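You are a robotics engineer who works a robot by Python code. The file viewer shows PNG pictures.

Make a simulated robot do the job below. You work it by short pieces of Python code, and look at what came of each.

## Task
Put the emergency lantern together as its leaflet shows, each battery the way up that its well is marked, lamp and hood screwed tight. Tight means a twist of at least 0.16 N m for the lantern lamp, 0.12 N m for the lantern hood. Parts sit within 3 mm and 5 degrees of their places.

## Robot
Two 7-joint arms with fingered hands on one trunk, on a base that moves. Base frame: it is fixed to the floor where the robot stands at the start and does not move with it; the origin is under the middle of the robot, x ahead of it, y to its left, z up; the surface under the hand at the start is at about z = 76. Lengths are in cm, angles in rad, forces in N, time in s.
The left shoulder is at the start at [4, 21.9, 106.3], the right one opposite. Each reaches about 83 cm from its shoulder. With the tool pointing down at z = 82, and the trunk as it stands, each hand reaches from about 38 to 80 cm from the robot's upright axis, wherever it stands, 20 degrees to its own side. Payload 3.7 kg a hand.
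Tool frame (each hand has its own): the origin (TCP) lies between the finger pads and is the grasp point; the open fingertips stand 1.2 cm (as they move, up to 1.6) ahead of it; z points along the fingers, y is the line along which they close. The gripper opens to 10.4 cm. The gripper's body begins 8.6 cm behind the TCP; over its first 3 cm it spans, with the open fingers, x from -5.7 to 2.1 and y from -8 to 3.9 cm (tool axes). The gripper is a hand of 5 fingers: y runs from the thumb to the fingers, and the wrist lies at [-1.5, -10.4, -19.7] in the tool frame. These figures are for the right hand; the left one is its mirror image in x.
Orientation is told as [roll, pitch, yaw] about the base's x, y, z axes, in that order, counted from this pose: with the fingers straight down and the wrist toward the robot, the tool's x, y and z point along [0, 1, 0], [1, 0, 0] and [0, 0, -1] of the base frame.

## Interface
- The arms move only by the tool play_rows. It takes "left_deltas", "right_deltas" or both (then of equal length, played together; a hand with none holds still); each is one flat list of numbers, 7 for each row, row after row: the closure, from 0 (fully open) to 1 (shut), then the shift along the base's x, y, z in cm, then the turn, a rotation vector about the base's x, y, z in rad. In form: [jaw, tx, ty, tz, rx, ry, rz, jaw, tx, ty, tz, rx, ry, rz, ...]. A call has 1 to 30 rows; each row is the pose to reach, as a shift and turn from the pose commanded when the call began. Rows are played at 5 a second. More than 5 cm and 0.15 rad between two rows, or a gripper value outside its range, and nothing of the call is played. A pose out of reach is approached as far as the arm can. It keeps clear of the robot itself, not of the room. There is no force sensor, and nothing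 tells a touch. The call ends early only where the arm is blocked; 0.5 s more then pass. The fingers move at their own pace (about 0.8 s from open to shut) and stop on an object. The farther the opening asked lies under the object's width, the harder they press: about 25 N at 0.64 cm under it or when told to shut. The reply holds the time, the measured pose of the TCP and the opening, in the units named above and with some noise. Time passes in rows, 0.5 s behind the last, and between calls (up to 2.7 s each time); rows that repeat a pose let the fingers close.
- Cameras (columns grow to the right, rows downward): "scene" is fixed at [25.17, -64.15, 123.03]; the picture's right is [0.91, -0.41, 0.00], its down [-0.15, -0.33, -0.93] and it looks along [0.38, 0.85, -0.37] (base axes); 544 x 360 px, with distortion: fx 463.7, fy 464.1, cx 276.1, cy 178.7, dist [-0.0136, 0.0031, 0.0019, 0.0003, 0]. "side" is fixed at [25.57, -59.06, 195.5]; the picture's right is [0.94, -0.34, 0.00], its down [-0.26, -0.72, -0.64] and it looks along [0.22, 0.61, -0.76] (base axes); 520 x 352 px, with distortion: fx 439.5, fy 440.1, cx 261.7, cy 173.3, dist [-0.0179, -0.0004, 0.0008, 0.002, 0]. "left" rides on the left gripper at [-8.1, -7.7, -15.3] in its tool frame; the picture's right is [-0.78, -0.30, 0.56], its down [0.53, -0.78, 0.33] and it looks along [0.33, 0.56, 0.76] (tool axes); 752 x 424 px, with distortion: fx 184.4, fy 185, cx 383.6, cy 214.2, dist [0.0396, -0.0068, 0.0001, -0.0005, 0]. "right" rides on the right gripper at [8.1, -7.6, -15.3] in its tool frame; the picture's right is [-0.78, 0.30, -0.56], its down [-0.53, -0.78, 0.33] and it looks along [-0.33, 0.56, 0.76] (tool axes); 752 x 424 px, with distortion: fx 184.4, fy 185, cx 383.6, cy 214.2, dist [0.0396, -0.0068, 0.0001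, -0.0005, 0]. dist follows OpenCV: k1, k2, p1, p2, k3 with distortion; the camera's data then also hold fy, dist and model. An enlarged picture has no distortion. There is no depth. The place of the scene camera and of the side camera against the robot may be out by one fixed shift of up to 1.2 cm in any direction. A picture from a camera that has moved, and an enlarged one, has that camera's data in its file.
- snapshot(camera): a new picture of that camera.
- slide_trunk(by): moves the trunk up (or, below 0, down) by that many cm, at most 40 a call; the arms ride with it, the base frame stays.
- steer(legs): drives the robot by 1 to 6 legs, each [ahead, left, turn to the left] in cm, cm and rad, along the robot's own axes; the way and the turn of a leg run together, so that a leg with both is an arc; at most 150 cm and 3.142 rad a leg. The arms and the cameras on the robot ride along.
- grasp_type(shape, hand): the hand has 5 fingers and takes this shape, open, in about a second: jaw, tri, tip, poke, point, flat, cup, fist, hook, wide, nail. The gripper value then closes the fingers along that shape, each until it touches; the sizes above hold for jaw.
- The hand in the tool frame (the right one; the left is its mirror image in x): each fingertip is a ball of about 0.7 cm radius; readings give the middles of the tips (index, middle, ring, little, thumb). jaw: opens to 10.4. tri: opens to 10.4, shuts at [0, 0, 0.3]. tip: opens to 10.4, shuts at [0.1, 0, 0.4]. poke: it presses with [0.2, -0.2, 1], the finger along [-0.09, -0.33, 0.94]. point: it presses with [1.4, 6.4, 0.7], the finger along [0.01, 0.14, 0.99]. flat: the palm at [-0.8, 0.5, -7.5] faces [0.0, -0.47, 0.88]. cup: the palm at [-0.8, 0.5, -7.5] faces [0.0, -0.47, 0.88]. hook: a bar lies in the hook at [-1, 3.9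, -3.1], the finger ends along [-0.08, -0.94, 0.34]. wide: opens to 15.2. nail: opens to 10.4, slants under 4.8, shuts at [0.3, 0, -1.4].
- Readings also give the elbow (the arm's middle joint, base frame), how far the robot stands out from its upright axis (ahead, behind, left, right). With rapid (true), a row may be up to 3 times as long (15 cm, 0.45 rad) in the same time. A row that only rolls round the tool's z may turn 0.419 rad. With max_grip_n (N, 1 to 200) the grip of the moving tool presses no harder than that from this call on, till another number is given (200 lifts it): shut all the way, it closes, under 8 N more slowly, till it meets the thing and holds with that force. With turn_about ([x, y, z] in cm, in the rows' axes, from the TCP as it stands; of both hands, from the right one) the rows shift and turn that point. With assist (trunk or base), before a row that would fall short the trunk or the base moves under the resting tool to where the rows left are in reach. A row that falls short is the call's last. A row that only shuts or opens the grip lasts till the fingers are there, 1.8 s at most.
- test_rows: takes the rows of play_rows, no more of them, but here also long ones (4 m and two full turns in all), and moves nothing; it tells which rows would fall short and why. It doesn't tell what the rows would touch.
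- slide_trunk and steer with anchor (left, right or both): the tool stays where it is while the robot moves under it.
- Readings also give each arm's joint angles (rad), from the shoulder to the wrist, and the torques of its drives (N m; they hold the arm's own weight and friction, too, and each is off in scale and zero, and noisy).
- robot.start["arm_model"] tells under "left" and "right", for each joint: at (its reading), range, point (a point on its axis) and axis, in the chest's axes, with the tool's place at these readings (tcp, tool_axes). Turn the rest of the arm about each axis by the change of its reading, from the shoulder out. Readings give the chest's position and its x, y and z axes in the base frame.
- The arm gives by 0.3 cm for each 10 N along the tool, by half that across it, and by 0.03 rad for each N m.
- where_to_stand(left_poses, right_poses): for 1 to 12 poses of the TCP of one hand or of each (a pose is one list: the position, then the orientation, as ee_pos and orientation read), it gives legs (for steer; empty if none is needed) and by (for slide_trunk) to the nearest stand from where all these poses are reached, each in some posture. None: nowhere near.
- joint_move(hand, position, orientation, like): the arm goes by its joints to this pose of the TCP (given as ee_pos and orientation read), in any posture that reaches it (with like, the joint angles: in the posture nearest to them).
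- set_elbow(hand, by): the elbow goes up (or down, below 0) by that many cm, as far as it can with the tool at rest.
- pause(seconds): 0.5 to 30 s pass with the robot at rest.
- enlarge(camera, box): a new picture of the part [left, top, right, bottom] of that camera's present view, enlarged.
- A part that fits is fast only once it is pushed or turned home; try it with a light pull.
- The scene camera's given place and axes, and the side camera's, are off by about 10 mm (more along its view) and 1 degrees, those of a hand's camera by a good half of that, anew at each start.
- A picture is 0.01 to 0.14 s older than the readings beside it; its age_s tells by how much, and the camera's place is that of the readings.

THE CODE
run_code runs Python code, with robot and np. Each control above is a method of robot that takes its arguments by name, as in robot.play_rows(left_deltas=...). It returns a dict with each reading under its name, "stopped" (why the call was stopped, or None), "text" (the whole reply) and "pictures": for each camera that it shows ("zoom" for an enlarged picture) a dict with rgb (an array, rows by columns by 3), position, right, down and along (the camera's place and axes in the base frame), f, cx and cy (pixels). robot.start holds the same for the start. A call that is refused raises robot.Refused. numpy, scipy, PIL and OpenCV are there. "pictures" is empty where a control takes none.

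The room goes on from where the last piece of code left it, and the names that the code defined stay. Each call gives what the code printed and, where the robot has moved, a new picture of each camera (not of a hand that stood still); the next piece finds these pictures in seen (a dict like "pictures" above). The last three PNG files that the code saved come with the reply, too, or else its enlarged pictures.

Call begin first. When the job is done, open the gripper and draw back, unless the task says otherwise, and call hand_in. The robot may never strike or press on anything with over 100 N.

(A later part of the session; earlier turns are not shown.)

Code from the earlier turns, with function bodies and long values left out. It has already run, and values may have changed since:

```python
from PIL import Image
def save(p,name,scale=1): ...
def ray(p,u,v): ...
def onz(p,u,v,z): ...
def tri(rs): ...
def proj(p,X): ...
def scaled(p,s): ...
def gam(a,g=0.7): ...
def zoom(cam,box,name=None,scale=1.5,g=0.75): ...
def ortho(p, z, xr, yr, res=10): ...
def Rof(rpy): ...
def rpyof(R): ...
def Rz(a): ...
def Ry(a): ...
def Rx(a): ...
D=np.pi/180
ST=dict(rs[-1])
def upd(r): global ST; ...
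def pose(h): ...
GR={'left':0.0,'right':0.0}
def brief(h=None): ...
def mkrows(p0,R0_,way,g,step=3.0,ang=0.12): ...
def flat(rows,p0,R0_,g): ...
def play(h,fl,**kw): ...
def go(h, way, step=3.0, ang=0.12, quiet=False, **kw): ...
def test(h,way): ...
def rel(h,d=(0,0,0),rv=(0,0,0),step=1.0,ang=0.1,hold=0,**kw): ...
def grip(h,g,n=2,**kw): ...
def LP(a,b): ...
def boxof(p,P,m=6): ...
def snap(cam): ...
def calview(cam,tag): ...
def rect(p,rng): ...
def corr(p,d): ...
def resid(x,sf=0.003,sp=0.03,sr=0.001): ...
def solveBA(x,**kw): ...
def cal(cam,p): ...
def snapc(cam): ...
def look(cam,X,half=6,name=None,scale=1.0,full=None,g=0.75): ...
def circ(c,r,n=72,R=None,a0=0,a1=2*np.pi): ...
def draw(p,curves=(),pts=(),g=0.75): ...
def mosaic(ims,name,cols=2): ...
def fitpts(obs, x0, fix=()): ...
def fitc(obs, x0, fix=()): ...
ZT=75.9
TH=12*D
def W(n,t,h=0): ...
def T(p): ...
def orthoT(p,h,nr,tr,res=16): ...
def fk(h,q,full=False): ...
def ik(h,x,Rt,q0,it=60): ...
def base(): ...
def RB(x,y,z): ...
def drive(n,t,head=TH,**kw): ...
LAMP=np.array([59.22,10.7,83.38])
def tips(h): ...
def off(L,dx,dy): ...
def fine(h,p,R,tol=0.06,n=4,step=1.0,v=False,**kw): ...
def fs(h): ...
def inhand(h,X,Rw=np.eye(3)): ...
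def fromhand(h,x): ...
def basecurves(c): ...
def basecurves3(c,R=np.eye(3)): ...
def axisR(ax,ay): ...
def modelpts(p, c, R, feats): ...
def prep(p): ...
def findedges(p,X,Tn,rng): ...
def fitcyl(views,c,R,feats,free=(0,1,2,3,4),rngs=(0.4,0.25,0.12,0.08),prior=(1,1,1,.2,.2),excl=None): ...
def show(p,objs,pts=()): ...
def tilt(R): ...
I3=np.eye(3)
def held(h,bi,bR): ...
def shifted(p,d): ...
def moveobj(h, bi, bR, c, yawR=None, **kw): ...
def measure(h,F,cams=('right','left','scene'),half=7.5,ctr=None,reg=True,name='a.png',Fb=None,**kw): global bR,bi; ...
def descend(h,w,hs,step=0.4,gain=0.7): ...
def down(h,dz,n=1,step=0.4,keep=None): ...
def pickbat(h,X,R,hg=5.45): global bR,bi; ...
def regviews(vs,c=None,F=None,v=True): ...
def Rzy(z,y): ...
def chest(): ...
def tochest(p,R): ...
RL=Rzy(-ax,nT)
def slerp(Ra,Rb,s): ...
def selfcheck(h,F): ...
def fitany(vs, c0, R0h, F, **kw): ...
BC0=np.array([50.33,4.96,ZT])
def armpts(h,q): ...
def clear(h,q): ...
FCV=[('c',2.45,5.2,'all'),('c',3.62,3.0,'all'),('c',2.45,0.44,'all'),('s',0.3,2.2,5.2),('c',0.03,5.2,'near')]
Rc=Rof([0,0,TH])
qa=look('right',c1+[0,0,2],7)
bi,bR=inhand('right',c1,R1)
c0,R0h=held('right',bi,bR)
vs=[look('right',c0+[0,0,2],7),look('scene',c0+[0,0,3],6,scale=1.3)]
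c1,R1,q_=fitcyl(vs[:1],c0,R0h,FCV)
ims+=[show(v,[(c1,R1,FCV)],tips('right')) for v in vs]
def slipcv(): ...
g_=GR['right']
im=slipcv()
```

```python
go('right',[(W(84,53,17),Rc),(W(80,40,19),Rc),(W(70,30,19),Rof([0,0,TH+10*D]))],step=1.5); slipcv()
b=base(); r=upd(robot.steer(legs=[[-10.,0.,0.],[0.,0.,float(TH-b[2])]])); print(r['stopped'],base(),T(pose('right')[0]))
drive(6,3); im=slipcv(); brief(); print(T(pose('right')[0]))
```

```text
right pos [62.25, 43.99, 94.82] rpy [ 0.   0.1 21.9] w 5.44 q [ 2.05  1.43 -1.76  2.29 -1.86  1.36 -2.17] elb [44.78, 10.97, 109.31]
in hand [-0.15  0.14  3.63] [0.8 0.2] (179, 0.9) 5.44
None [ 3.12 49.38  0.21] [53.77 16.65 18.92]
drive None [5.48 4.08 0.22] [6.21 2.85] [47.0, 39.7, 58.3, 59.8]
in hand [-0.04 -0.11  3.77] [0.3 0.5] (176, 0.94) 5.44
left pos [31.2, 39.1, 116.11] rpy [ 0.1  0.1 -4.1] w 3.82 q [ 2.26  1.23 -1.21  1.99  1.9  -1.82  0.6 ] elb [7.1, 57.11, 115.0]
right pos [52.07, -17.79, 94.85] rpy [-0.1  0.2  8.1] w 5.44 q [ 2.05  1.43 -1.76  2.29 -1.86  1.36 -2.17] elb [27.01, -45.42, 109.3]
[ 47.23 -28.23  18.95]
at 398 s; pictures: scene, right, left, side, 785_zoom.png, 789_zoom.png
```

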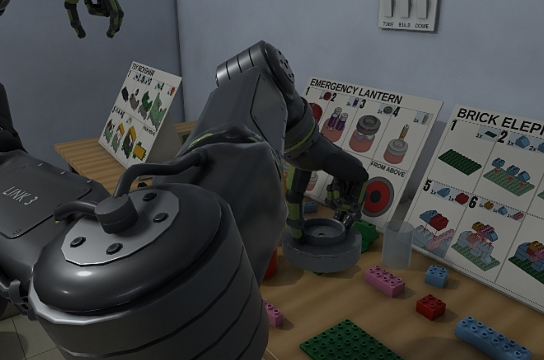

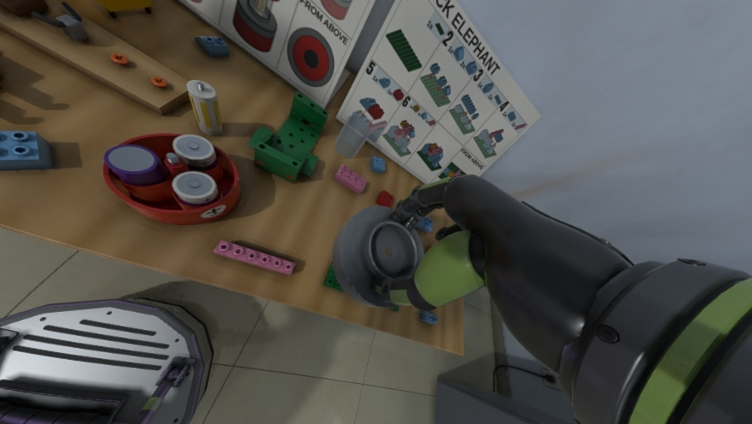

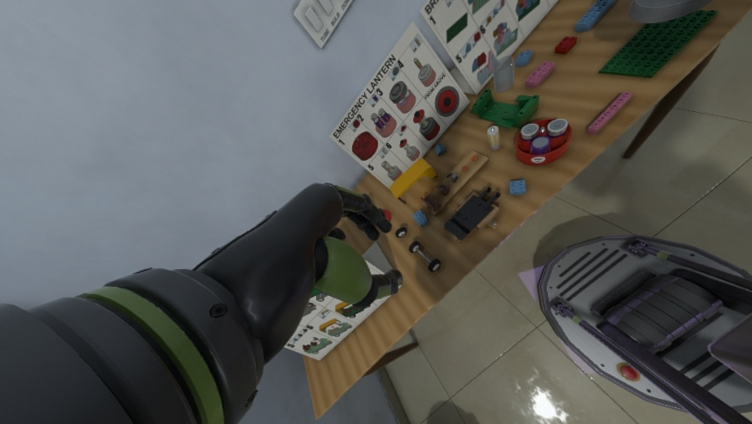

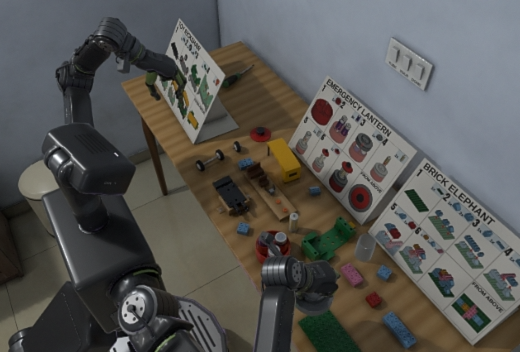

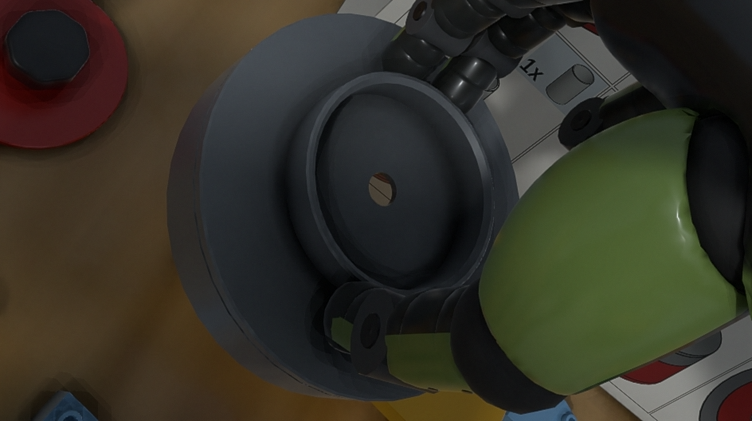

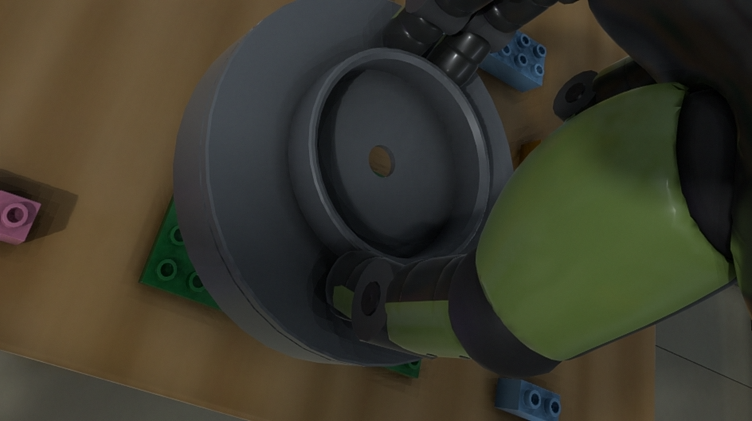

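```python
Rp=Rof([0,0,-10*D])
c0,R0h=held('right',bi,bR); v=look('right',c0+[0,0,2],7); c1,R1,q_=fitcyl([v],c0,R0h,FCV); bi,bR=inhand('right',c1,R1)
go('right',[moveobj('right',bi,bR,BC0+[0,0,13],Rp)],step=1.5)
OBSL=(W(46,14,14),RL)
way=[(W(45,22,26),slerp(pose('left')[1],RL,0.6)),OBSL]; print(test('left',way).split('\n')[0]); go('left',way)
fine('right',*moveobj('right',bi,bR,BC0+[0,0,8.7],Rp),n=3)
FB2=[('c',4.78,5.2,'near'),('s',0.5,4.5,5.2),('c',0.45,5.2,'near')]
FCVs={'right':FCV,'left':FCV[:2]+FCV[3:],'scene':FCV[:2]+FCV[3:],'side':FCV[:2]+FCV[3:]}
c1,R1=measure('right',FCVs,cams=('right','left','scene'),half=9,ctr=BC0+[0,0,6.5],Fb=FB2); print('off',c1-BC0)
```

```text
right pos [50.36, 5.2, 92.72] rpy [  0.5  -0.5 -10.2] w 5.42 q [ 1.92  0.5  -1.74  2.12 -1.91  1.67 -1.15] elb [44.01, -23.48, 116.29]
every row is in reach
left pos [42.25, 23.12, 90.07] rpy [-89.8   0.   12. ] w 3.82 q [ 0.12  1.08 -0.56  2.15  2.75 -0.17 -0.25] elb [2.07, 54.09, 91.21]
  reg right [-0.   -0.08  0.  ] (74, 0.81)
  reg left [-0.14  0.    0.  ] (56, 0.89)
  reg scene [-0.01  0.02  0.  ] (62, 0.87)
pred [50.39  4.93 84.57] fit [50.59  4.94 84.55] tilt [-0.4 -0.4] (462, 0.85)
off [ 0.26 -0.02  8.65]
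at 410 s; pictures: scene, right, left, side, a.png
```

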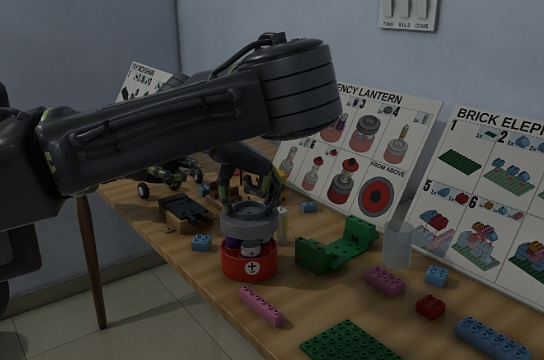

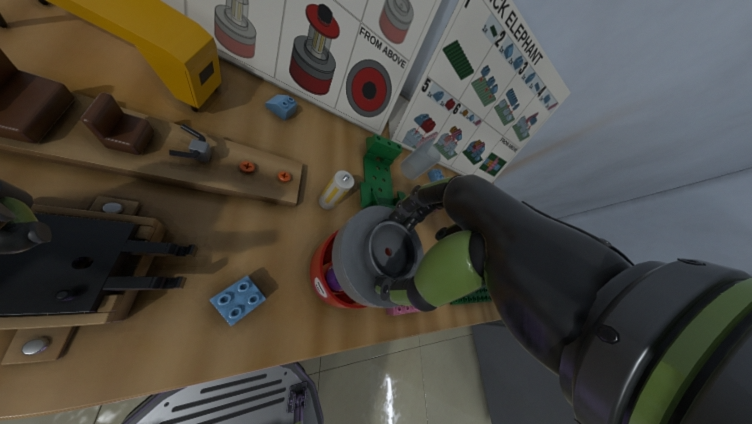

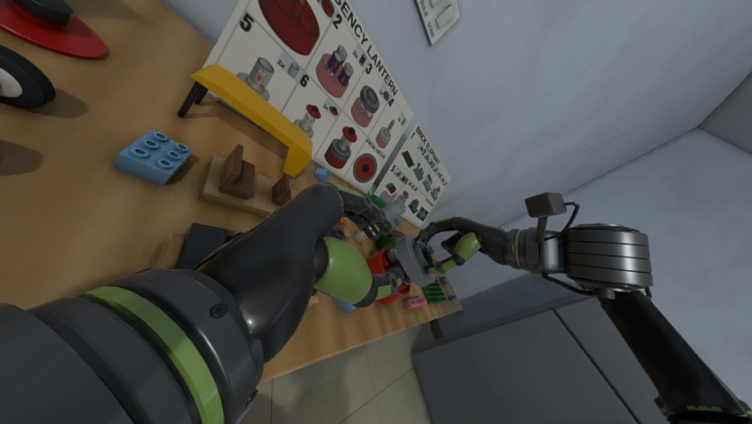

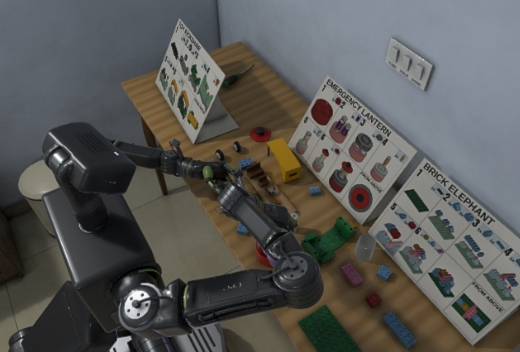

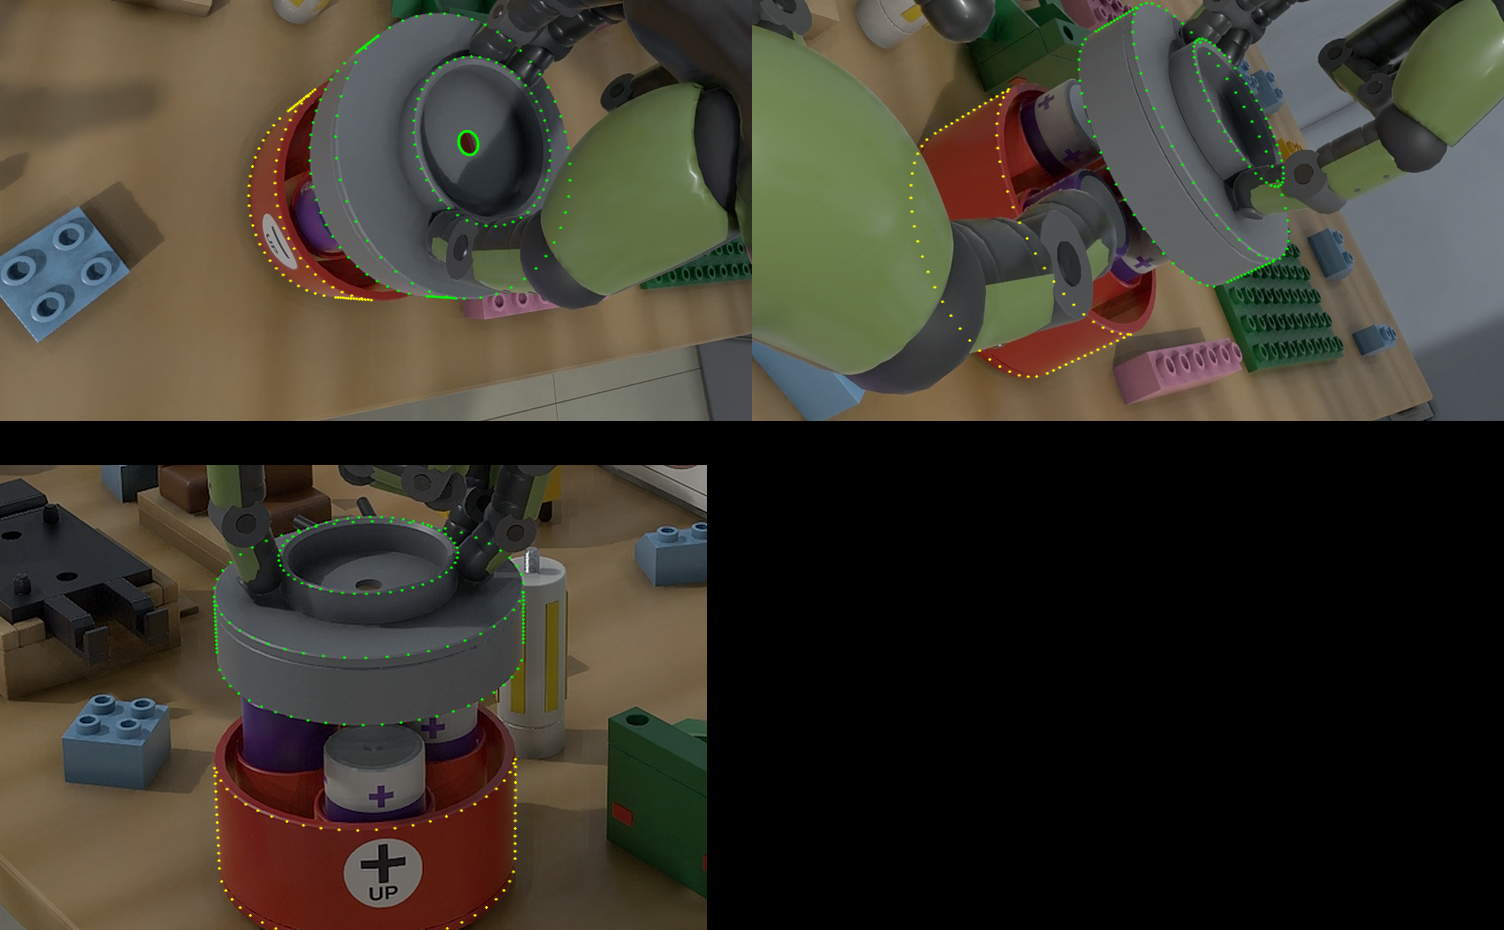

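```python
grip('left',0.0)
descend('right',BC0,[7.3,6.4],gain=0.8)
c1,R1=measure('right',FCVs,cams=('right','left','scene'),half=8.5,ctr=BC0+[0,0,5.5],Fb=FB2); print('off',c1-BC0, 'hole',c1+2.2*R1[:,2]-BC0)
v=look('right',BC0+[0,0,8.5],2,'b.png')
```

```text
h 7.3 obj off [-0.09  0.06  7.28] tq [16.45 -0.43  8.19 -2.63 -0.92  0.46 -0.13] w 5.48
  h 6.4 obj off [-0.12 -0.19  6.36] tq [16.35 -0.38  8.22 -2.67 -0.88  0.49 -0.11] w 5.46
  reg right [-0.11  0.02  0.  ] (74, 0.8)
  reg left [-0.06 -0.17  0.  ] (45, 0.71)
  reg scene [-0.02  0.01  0.  ] (62, 0.89)
pred [50.21  4.77 82.26] fit [50.17  4.83 82.23] tilt [0.5 0.5] (449, 0.79)
off [-0.16 -0.13  6.33] hole [-0.14 -0.11  8.53]
at 421 s; pictures: scene, right, left, side, a.png, b.png
```

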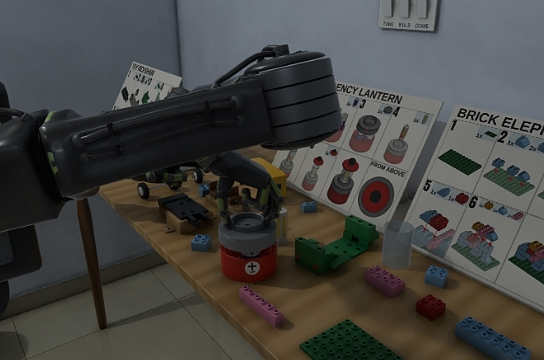

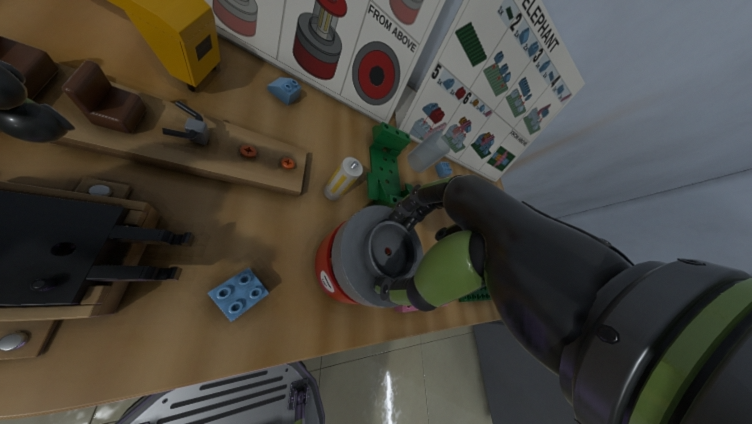

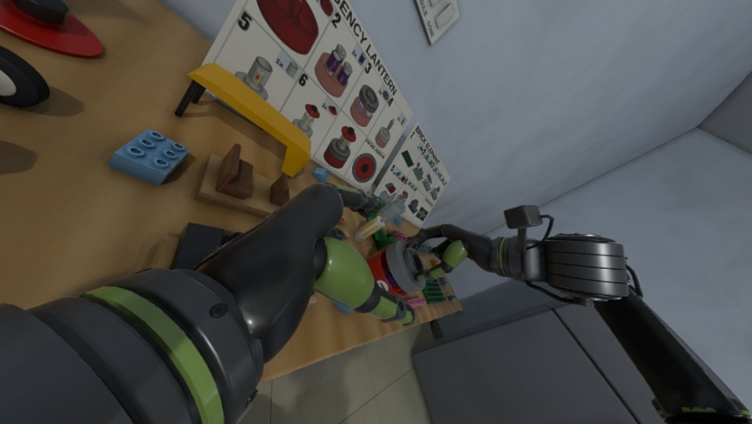

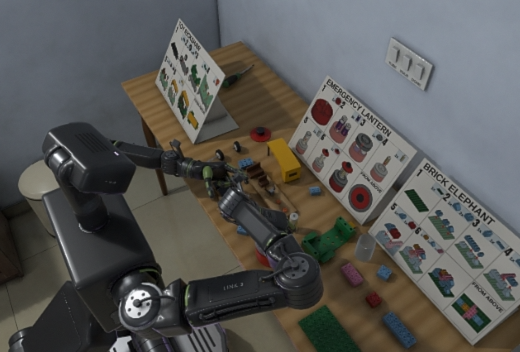

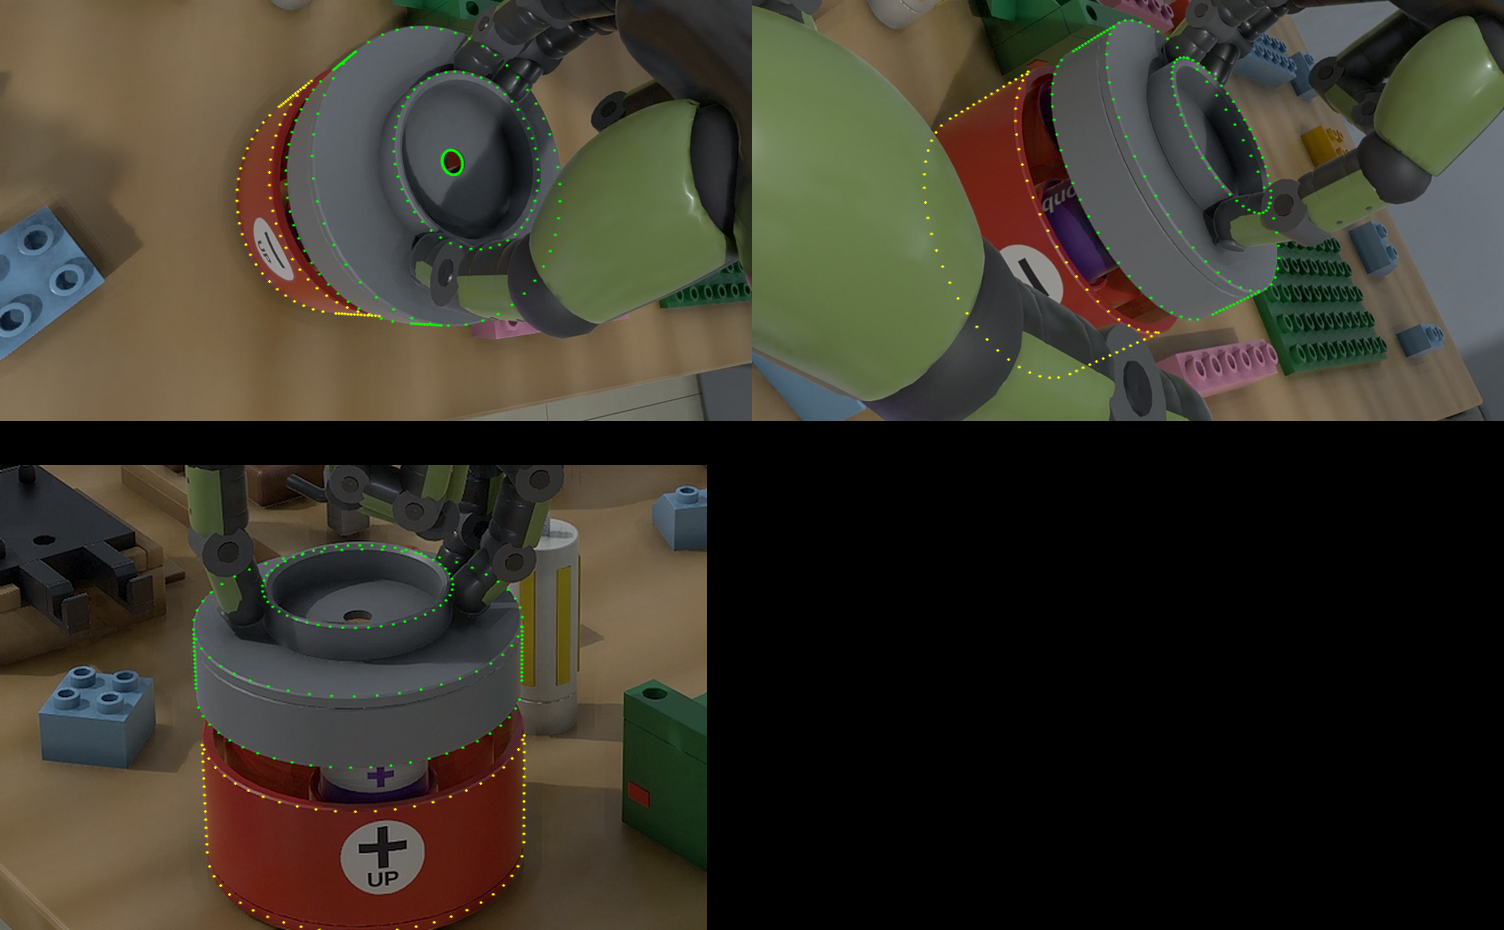

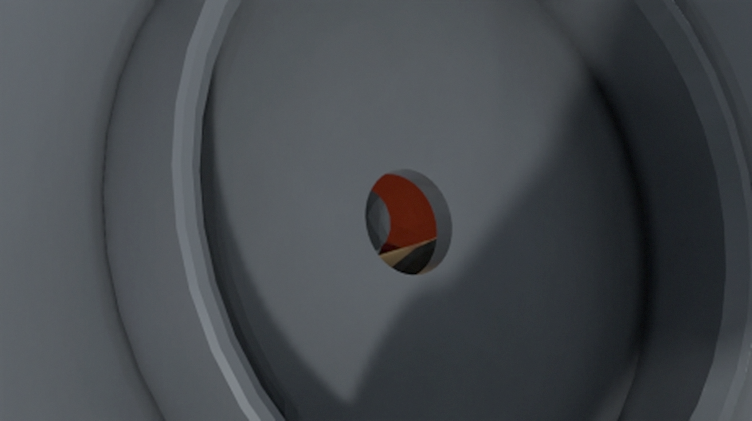

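```python
rel('right',(0.12,0.1,-0.15),hold=2); print(held('right',bi,bR)[0]-BC0)
ims=[gam(look('right',BC0+[0,0,8.3],2)['rgb'])]
c1,R1=measure('right',FCVs,cams=('right','left','scene'),half=8.5,ctr=BC0+[0,0,5.5],Fb=FB2,name=None); print('hole',c1+2.2*R1[:,2]-BC0)
ims.append(gam(look('scene',BC0+[0,0,6],7,scale=1.2)['rgb']))
mosaic(ims,'a.png')
```

```text
[-0.07  0.22  6.26]
  reg right [-0.1   0.02  0.  ] (74, 0.72)
  reg left [-0.07 -0.18  0.  ] (45, 0.73)
  reg scene [-0.02  0.01  0.  ] (61, 0.89)
pred [50.26  5.18 82.16] fit [50.3   5.06 82.06] tilt [0.2 0. ] (460, 0.74)
hole [-0.03  0.1   8.36]
at 425 s; pictures: scene, side, a.png
```

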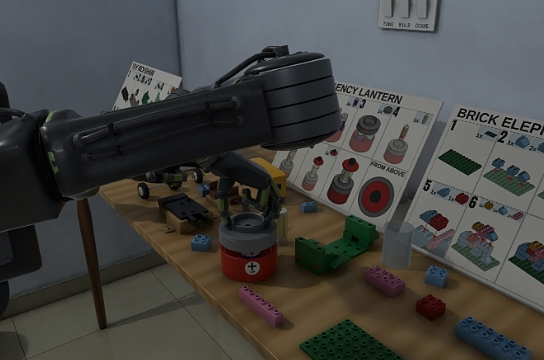

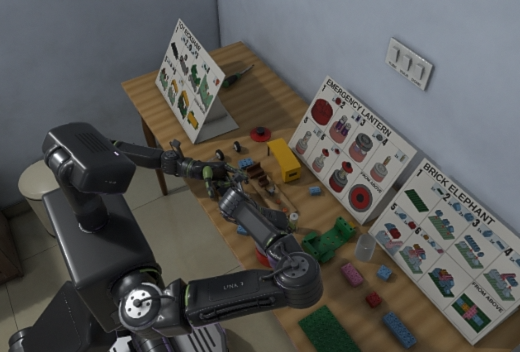

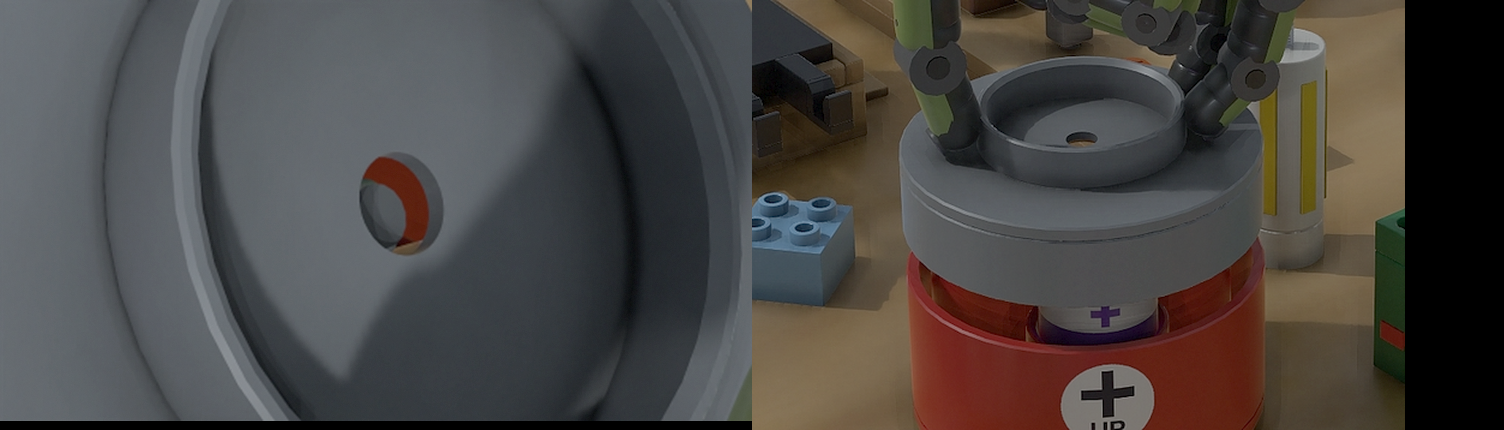

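```python
rel('right',(0.02,-0.04,-0.65),step=0.2,hold=1); print(held('right',bi,bR)[0]-BC0,ST['right_joint torques'])
ims=[gam(look('right',BC0+[0,0,8.3],2)['rgb']),gam(look('scene',BC0+[0,0,6],7,scale=1.2)['rgb'])]
mosaic(ims,'a.png')
```

```text
[ 0.16 -0.07  5.3 ] [16.86, -0.23, 8.02, -2.76, -0.92, 0.43, -0.16]
at 428 s; pictures: scene, right, side, a.png
```

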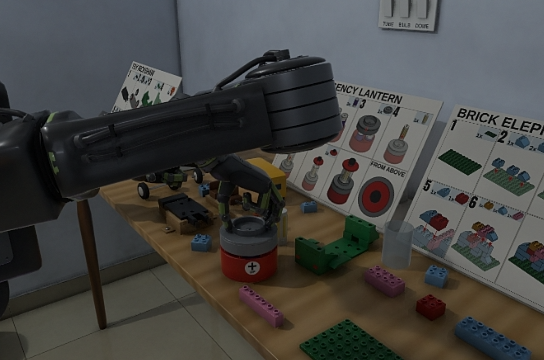

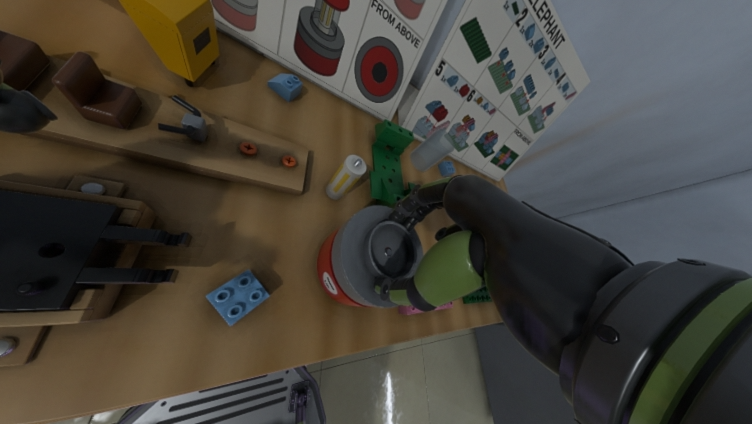

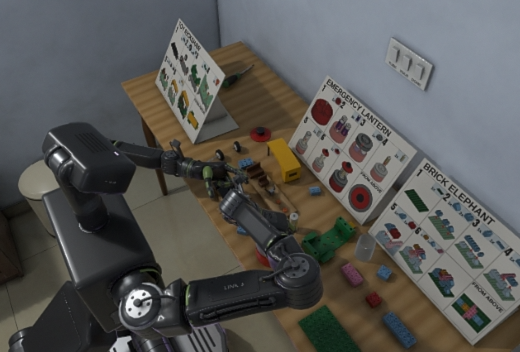

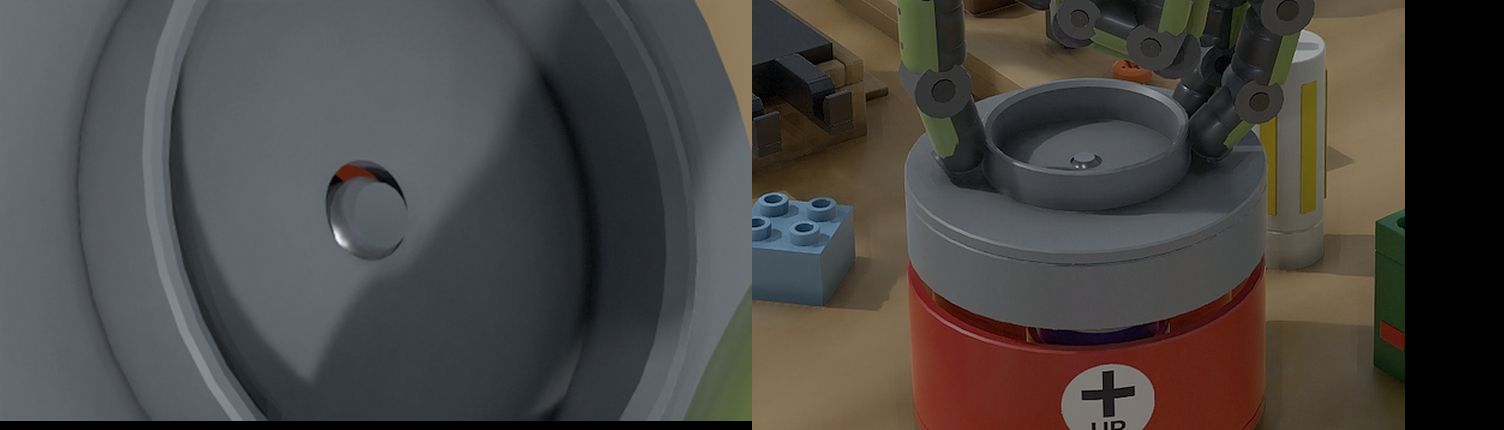

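```python
rel('right',(-0.08,0.0,-0.7),step=0.2,hold=2); print(held('right',bi,bR)[0]-BC0,ST['right_joint torques'])
for gg in(0.44,0.40,0.36): grip('right',gg,n=1)
rel('right',(0,0,5),step=1.0)
go('right',[(LAMP+[0,0,6],Rp)])
vs=[look(c,BC0+[0,0,5.5],7.5,scale=1.3 if c=='scene' else 1) for c in('right','left','scene')]
vs=regviews(vs,F=FB2); c1,R1,q_=fitcyl(vs,BC0+[0,0,4.8],I3,FCVs); print(c1-BC0,tilt(R1),q_)
ims=[show(v,[(c1,R1,FCVs)]) for v in vs]+[gam(look('right',LAMP-[0,0,3],5)['rgb'])]
mosaic(ims,'a.png')
qs=look('scene',BC0+[0,0,8],2.5); ql=look('scene',LAMP,2.5); mosaic([gam(qs['rgb']),gam(ql['rgb'])],'b.png')
```

```text
[0.08 0.01 4.67] [16.43, -0.49, 7.91, -2.48, -0.74, 0.52, -0.14]
right pos [59.05, 10.69, 89.09] rpy [-0.3  0.1 -9.9] w 6.6 q [ 1.82  0.33 -1.81  1.69 -2.    1.51 -1.35] elb [45.3, -17.86, 113.64]
  reg right [-0.11 -0.19  0.  ] (59, 0.63)
  reg left [-0.06 -0.16  0.  ] (46, 0.63)
  reg scene [0.05 0.11 0.  ] (62, 0.84)
[-0.08 -0.12  4.81] [-0.4  0.5] (448, 0.76)
at 439 s; pictures: scene, right, side, a.png, b.png
```

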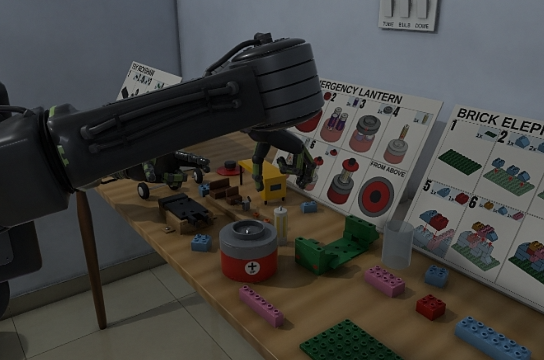

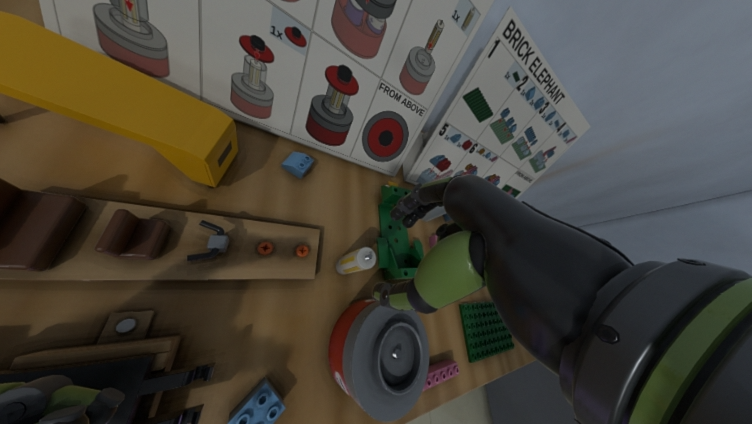

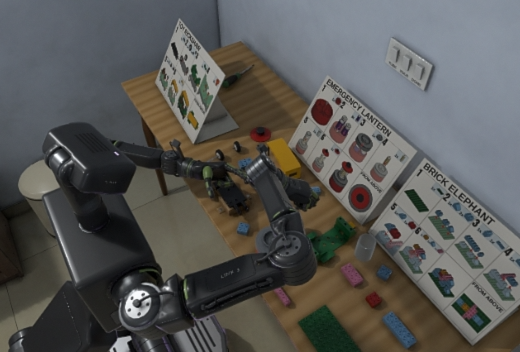

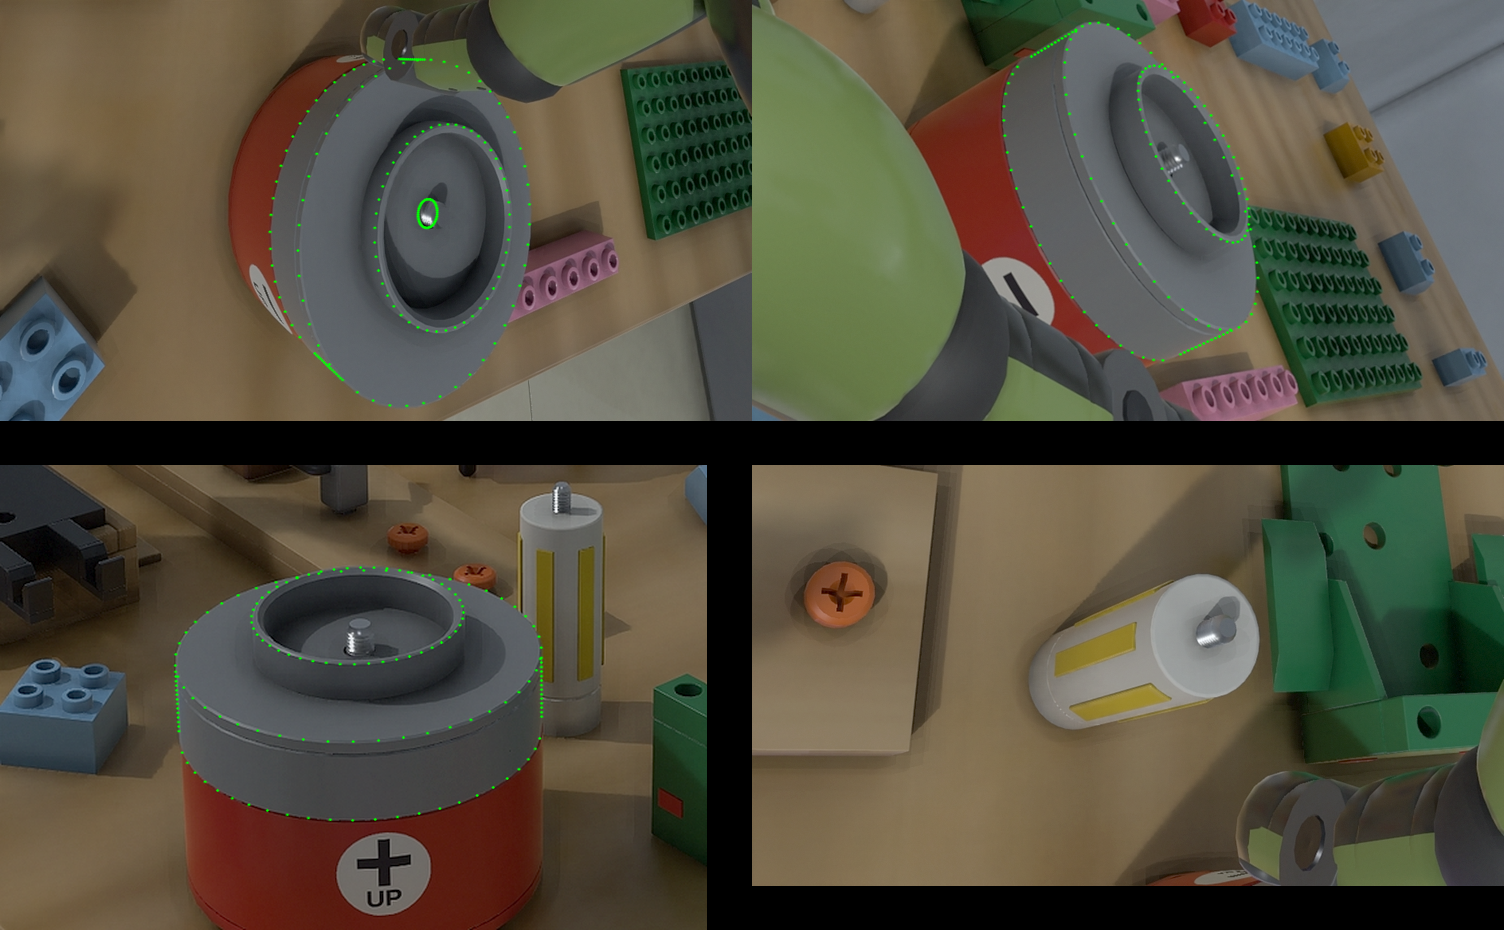

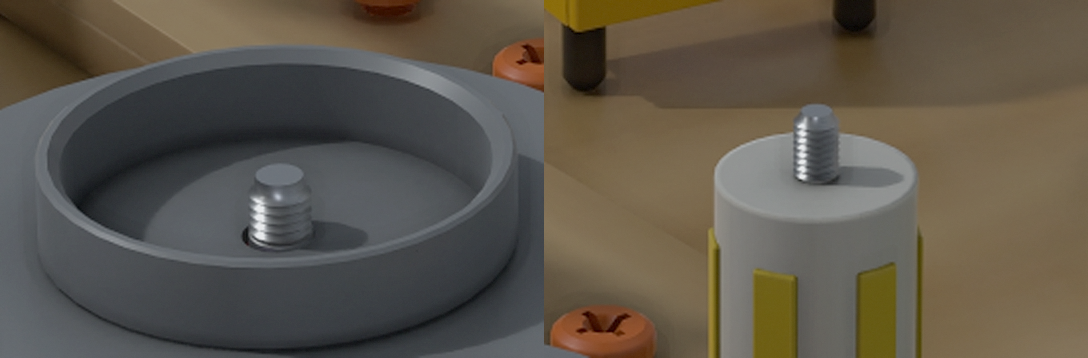

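```python
FL=[('s',0.2,1.2,1.27),('s',1.6,6.0,1.32),('c',0.06,1.26,'near'),('c',7.47,1.25,'all'),('c',8.36,0.22,'all')]
cl=np.array([LAMP[0],LAMP[1],ZT]); vs=[look(c,cl+[0,0,4],5.5,scale=1.3 if c=='scene' else 1) for c in('right','left','scene')]
c1,R1,q_=fitcyl(vs[:1],cl,I3,FL,free=(0,1,2),prior=(1,1,.2,1,1)); print(c1,q_)
ims=[show(v,[(c1,R1,FL)]) for v in vs[:1]]
grip('right',0.62)
tg=c1+[0,0,6.95]-0.1*Rp[:,1]
fine('right',tg+[0,0,2.6],Rp,n=2); fine('right',tg,Rp,n=3,step=0.8)
v=look('right',cl+[0,0,4],5.5); c1,R1,q_=fitcyl([v],c1,I3,FL,free=(0,1,2),prior=(1,1,.2,1,1)); print(c1,q_,inhand('right',c1)[0]); ims.append(show(v,[(c1,R1,FL)],tips('right')))
ims.append(show(look('scene',cl+[0,0,5],5.5,scale=1.2),[(c1,R1,FL)],tips('right')))
mosaic(ims,'a.png')
```

```text
[59.11 10.82 76.31] (168, 0.85)
[59.1  10.9  76.12] (170, 0.92) [ 0.19 -0.02  7.05]
at 449 s; pictures: scene, right, side, a.png
```

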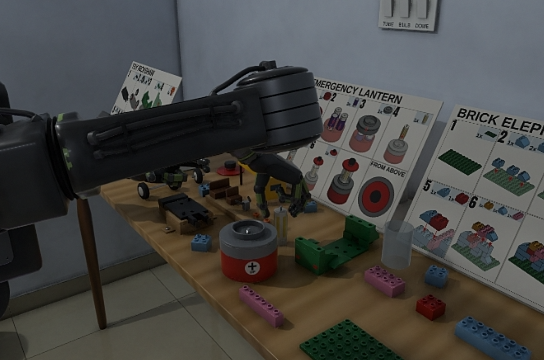

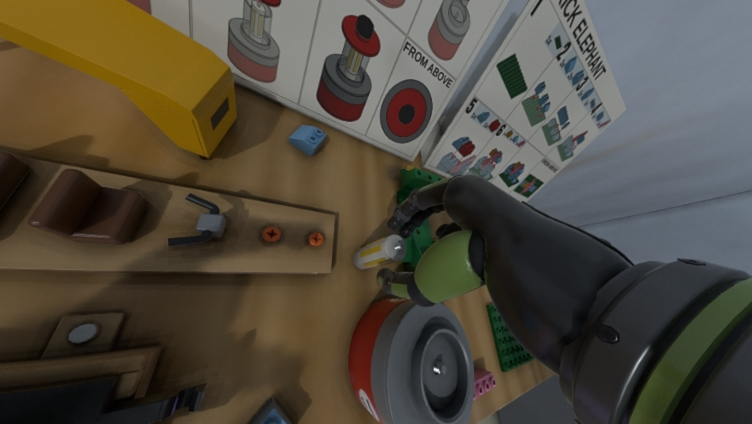

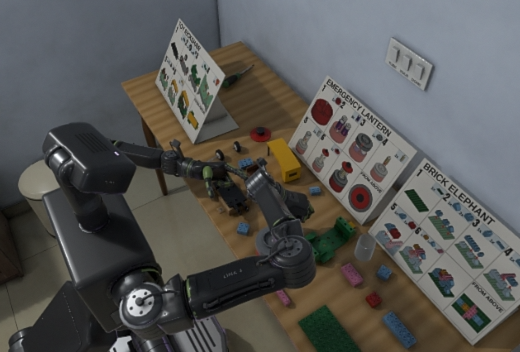

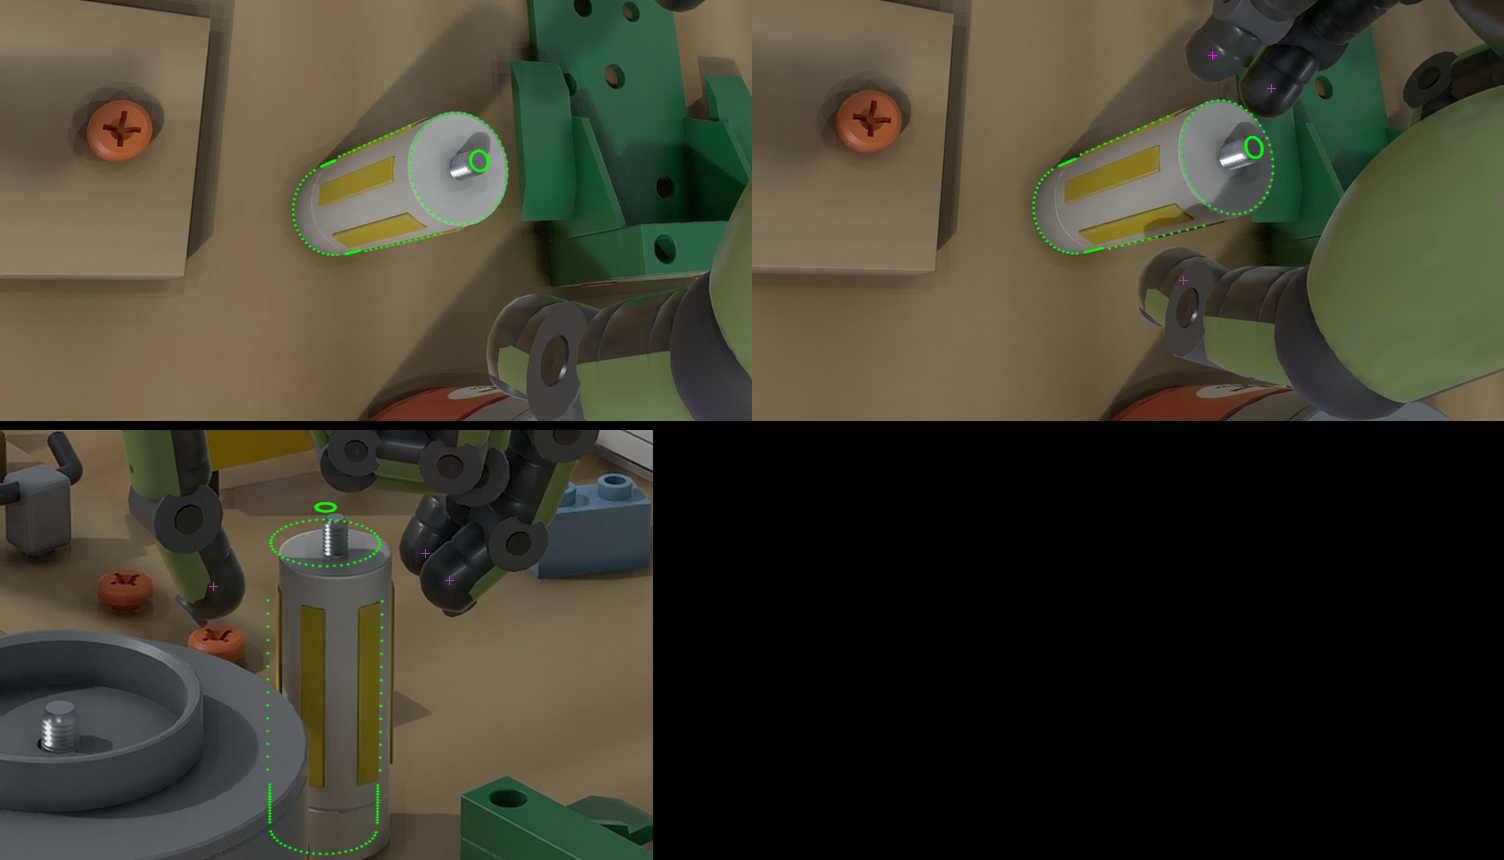

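```python
rel('right',(0.03,0.03,-0.35),hold=1); fs('right')
for gg in(0.69,0.74,0.78): grip('right',gg,n=2,max_grip_n=14); fs('right')
grip('right',0.835,n=3,max_grip_n=14); fs('right')
bi,bR=inhand('right',cl)
rel('right',(0,0,2),step=0.5,hold=1); fs('right')
rel('right',(0,0,8),step=1.5,hold=1)
c0,_=held('right',bi,bR)
FLs={'right':FL,'left':FL[:4],'scene':FL[:4],'side':FL[:4]}
c1,R1=measure('right',FLs,cams=('right','left','scene'),ctr=c0+[0,0,4],half=5.5,reg=False); print(bi)
```

```text
right g 0.62 w 3.81 tips [[0.89, 2.6, 0.47], [-0.9, 2.67, 0.35]] [-0.03, -2.69, 0.27] pos [59.11, 10.79, 82.99]
right g 0.69 w 3.12 tips [[0.87, 2.24, 0.38], [-0.88, 2.31, 0.38]] [-0.03, -2.44, 0.24] pos [59.13, 10.8, 82.98]
right g 0.74 w 2.75 tips [[0.78, 2.01, 0.38], [-0.95, 2.08, 0.37]] [0.03, -2.14, 0.29] pos [59.13, 10.8, 82.99]
right g 0.78 w 2.14 tips [[0.89, 1.71, 0.37], [-0.83, 1.65, 0.44]] [0.1, -1.83, 0.28] pos [59.13, 10.81, 83.0]
right g 0.835 w 1.87 tips [[0.93, 1.55, 0.37], [-0.92, 1.68, 0.44]] [0.06, -1.64, 0.26] pos [59.13, 10.81, 83.0]
right g 0.835 w 1.85 tips [[0.93, 1.55, 0.37], [-0.92, 1.68, 0.44]] [0.09, -1.67, 0.38] pos [59.19, 10.91, 84.87]
pred [58.97 10.69 86.  ] fit [58.91 10.69 86.02] tilt [ 0.5 -0.9] (402, 0.77)
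[-0.11  0.03  7.08]
at 459 s; pictures: scene, right, side, a.png
```

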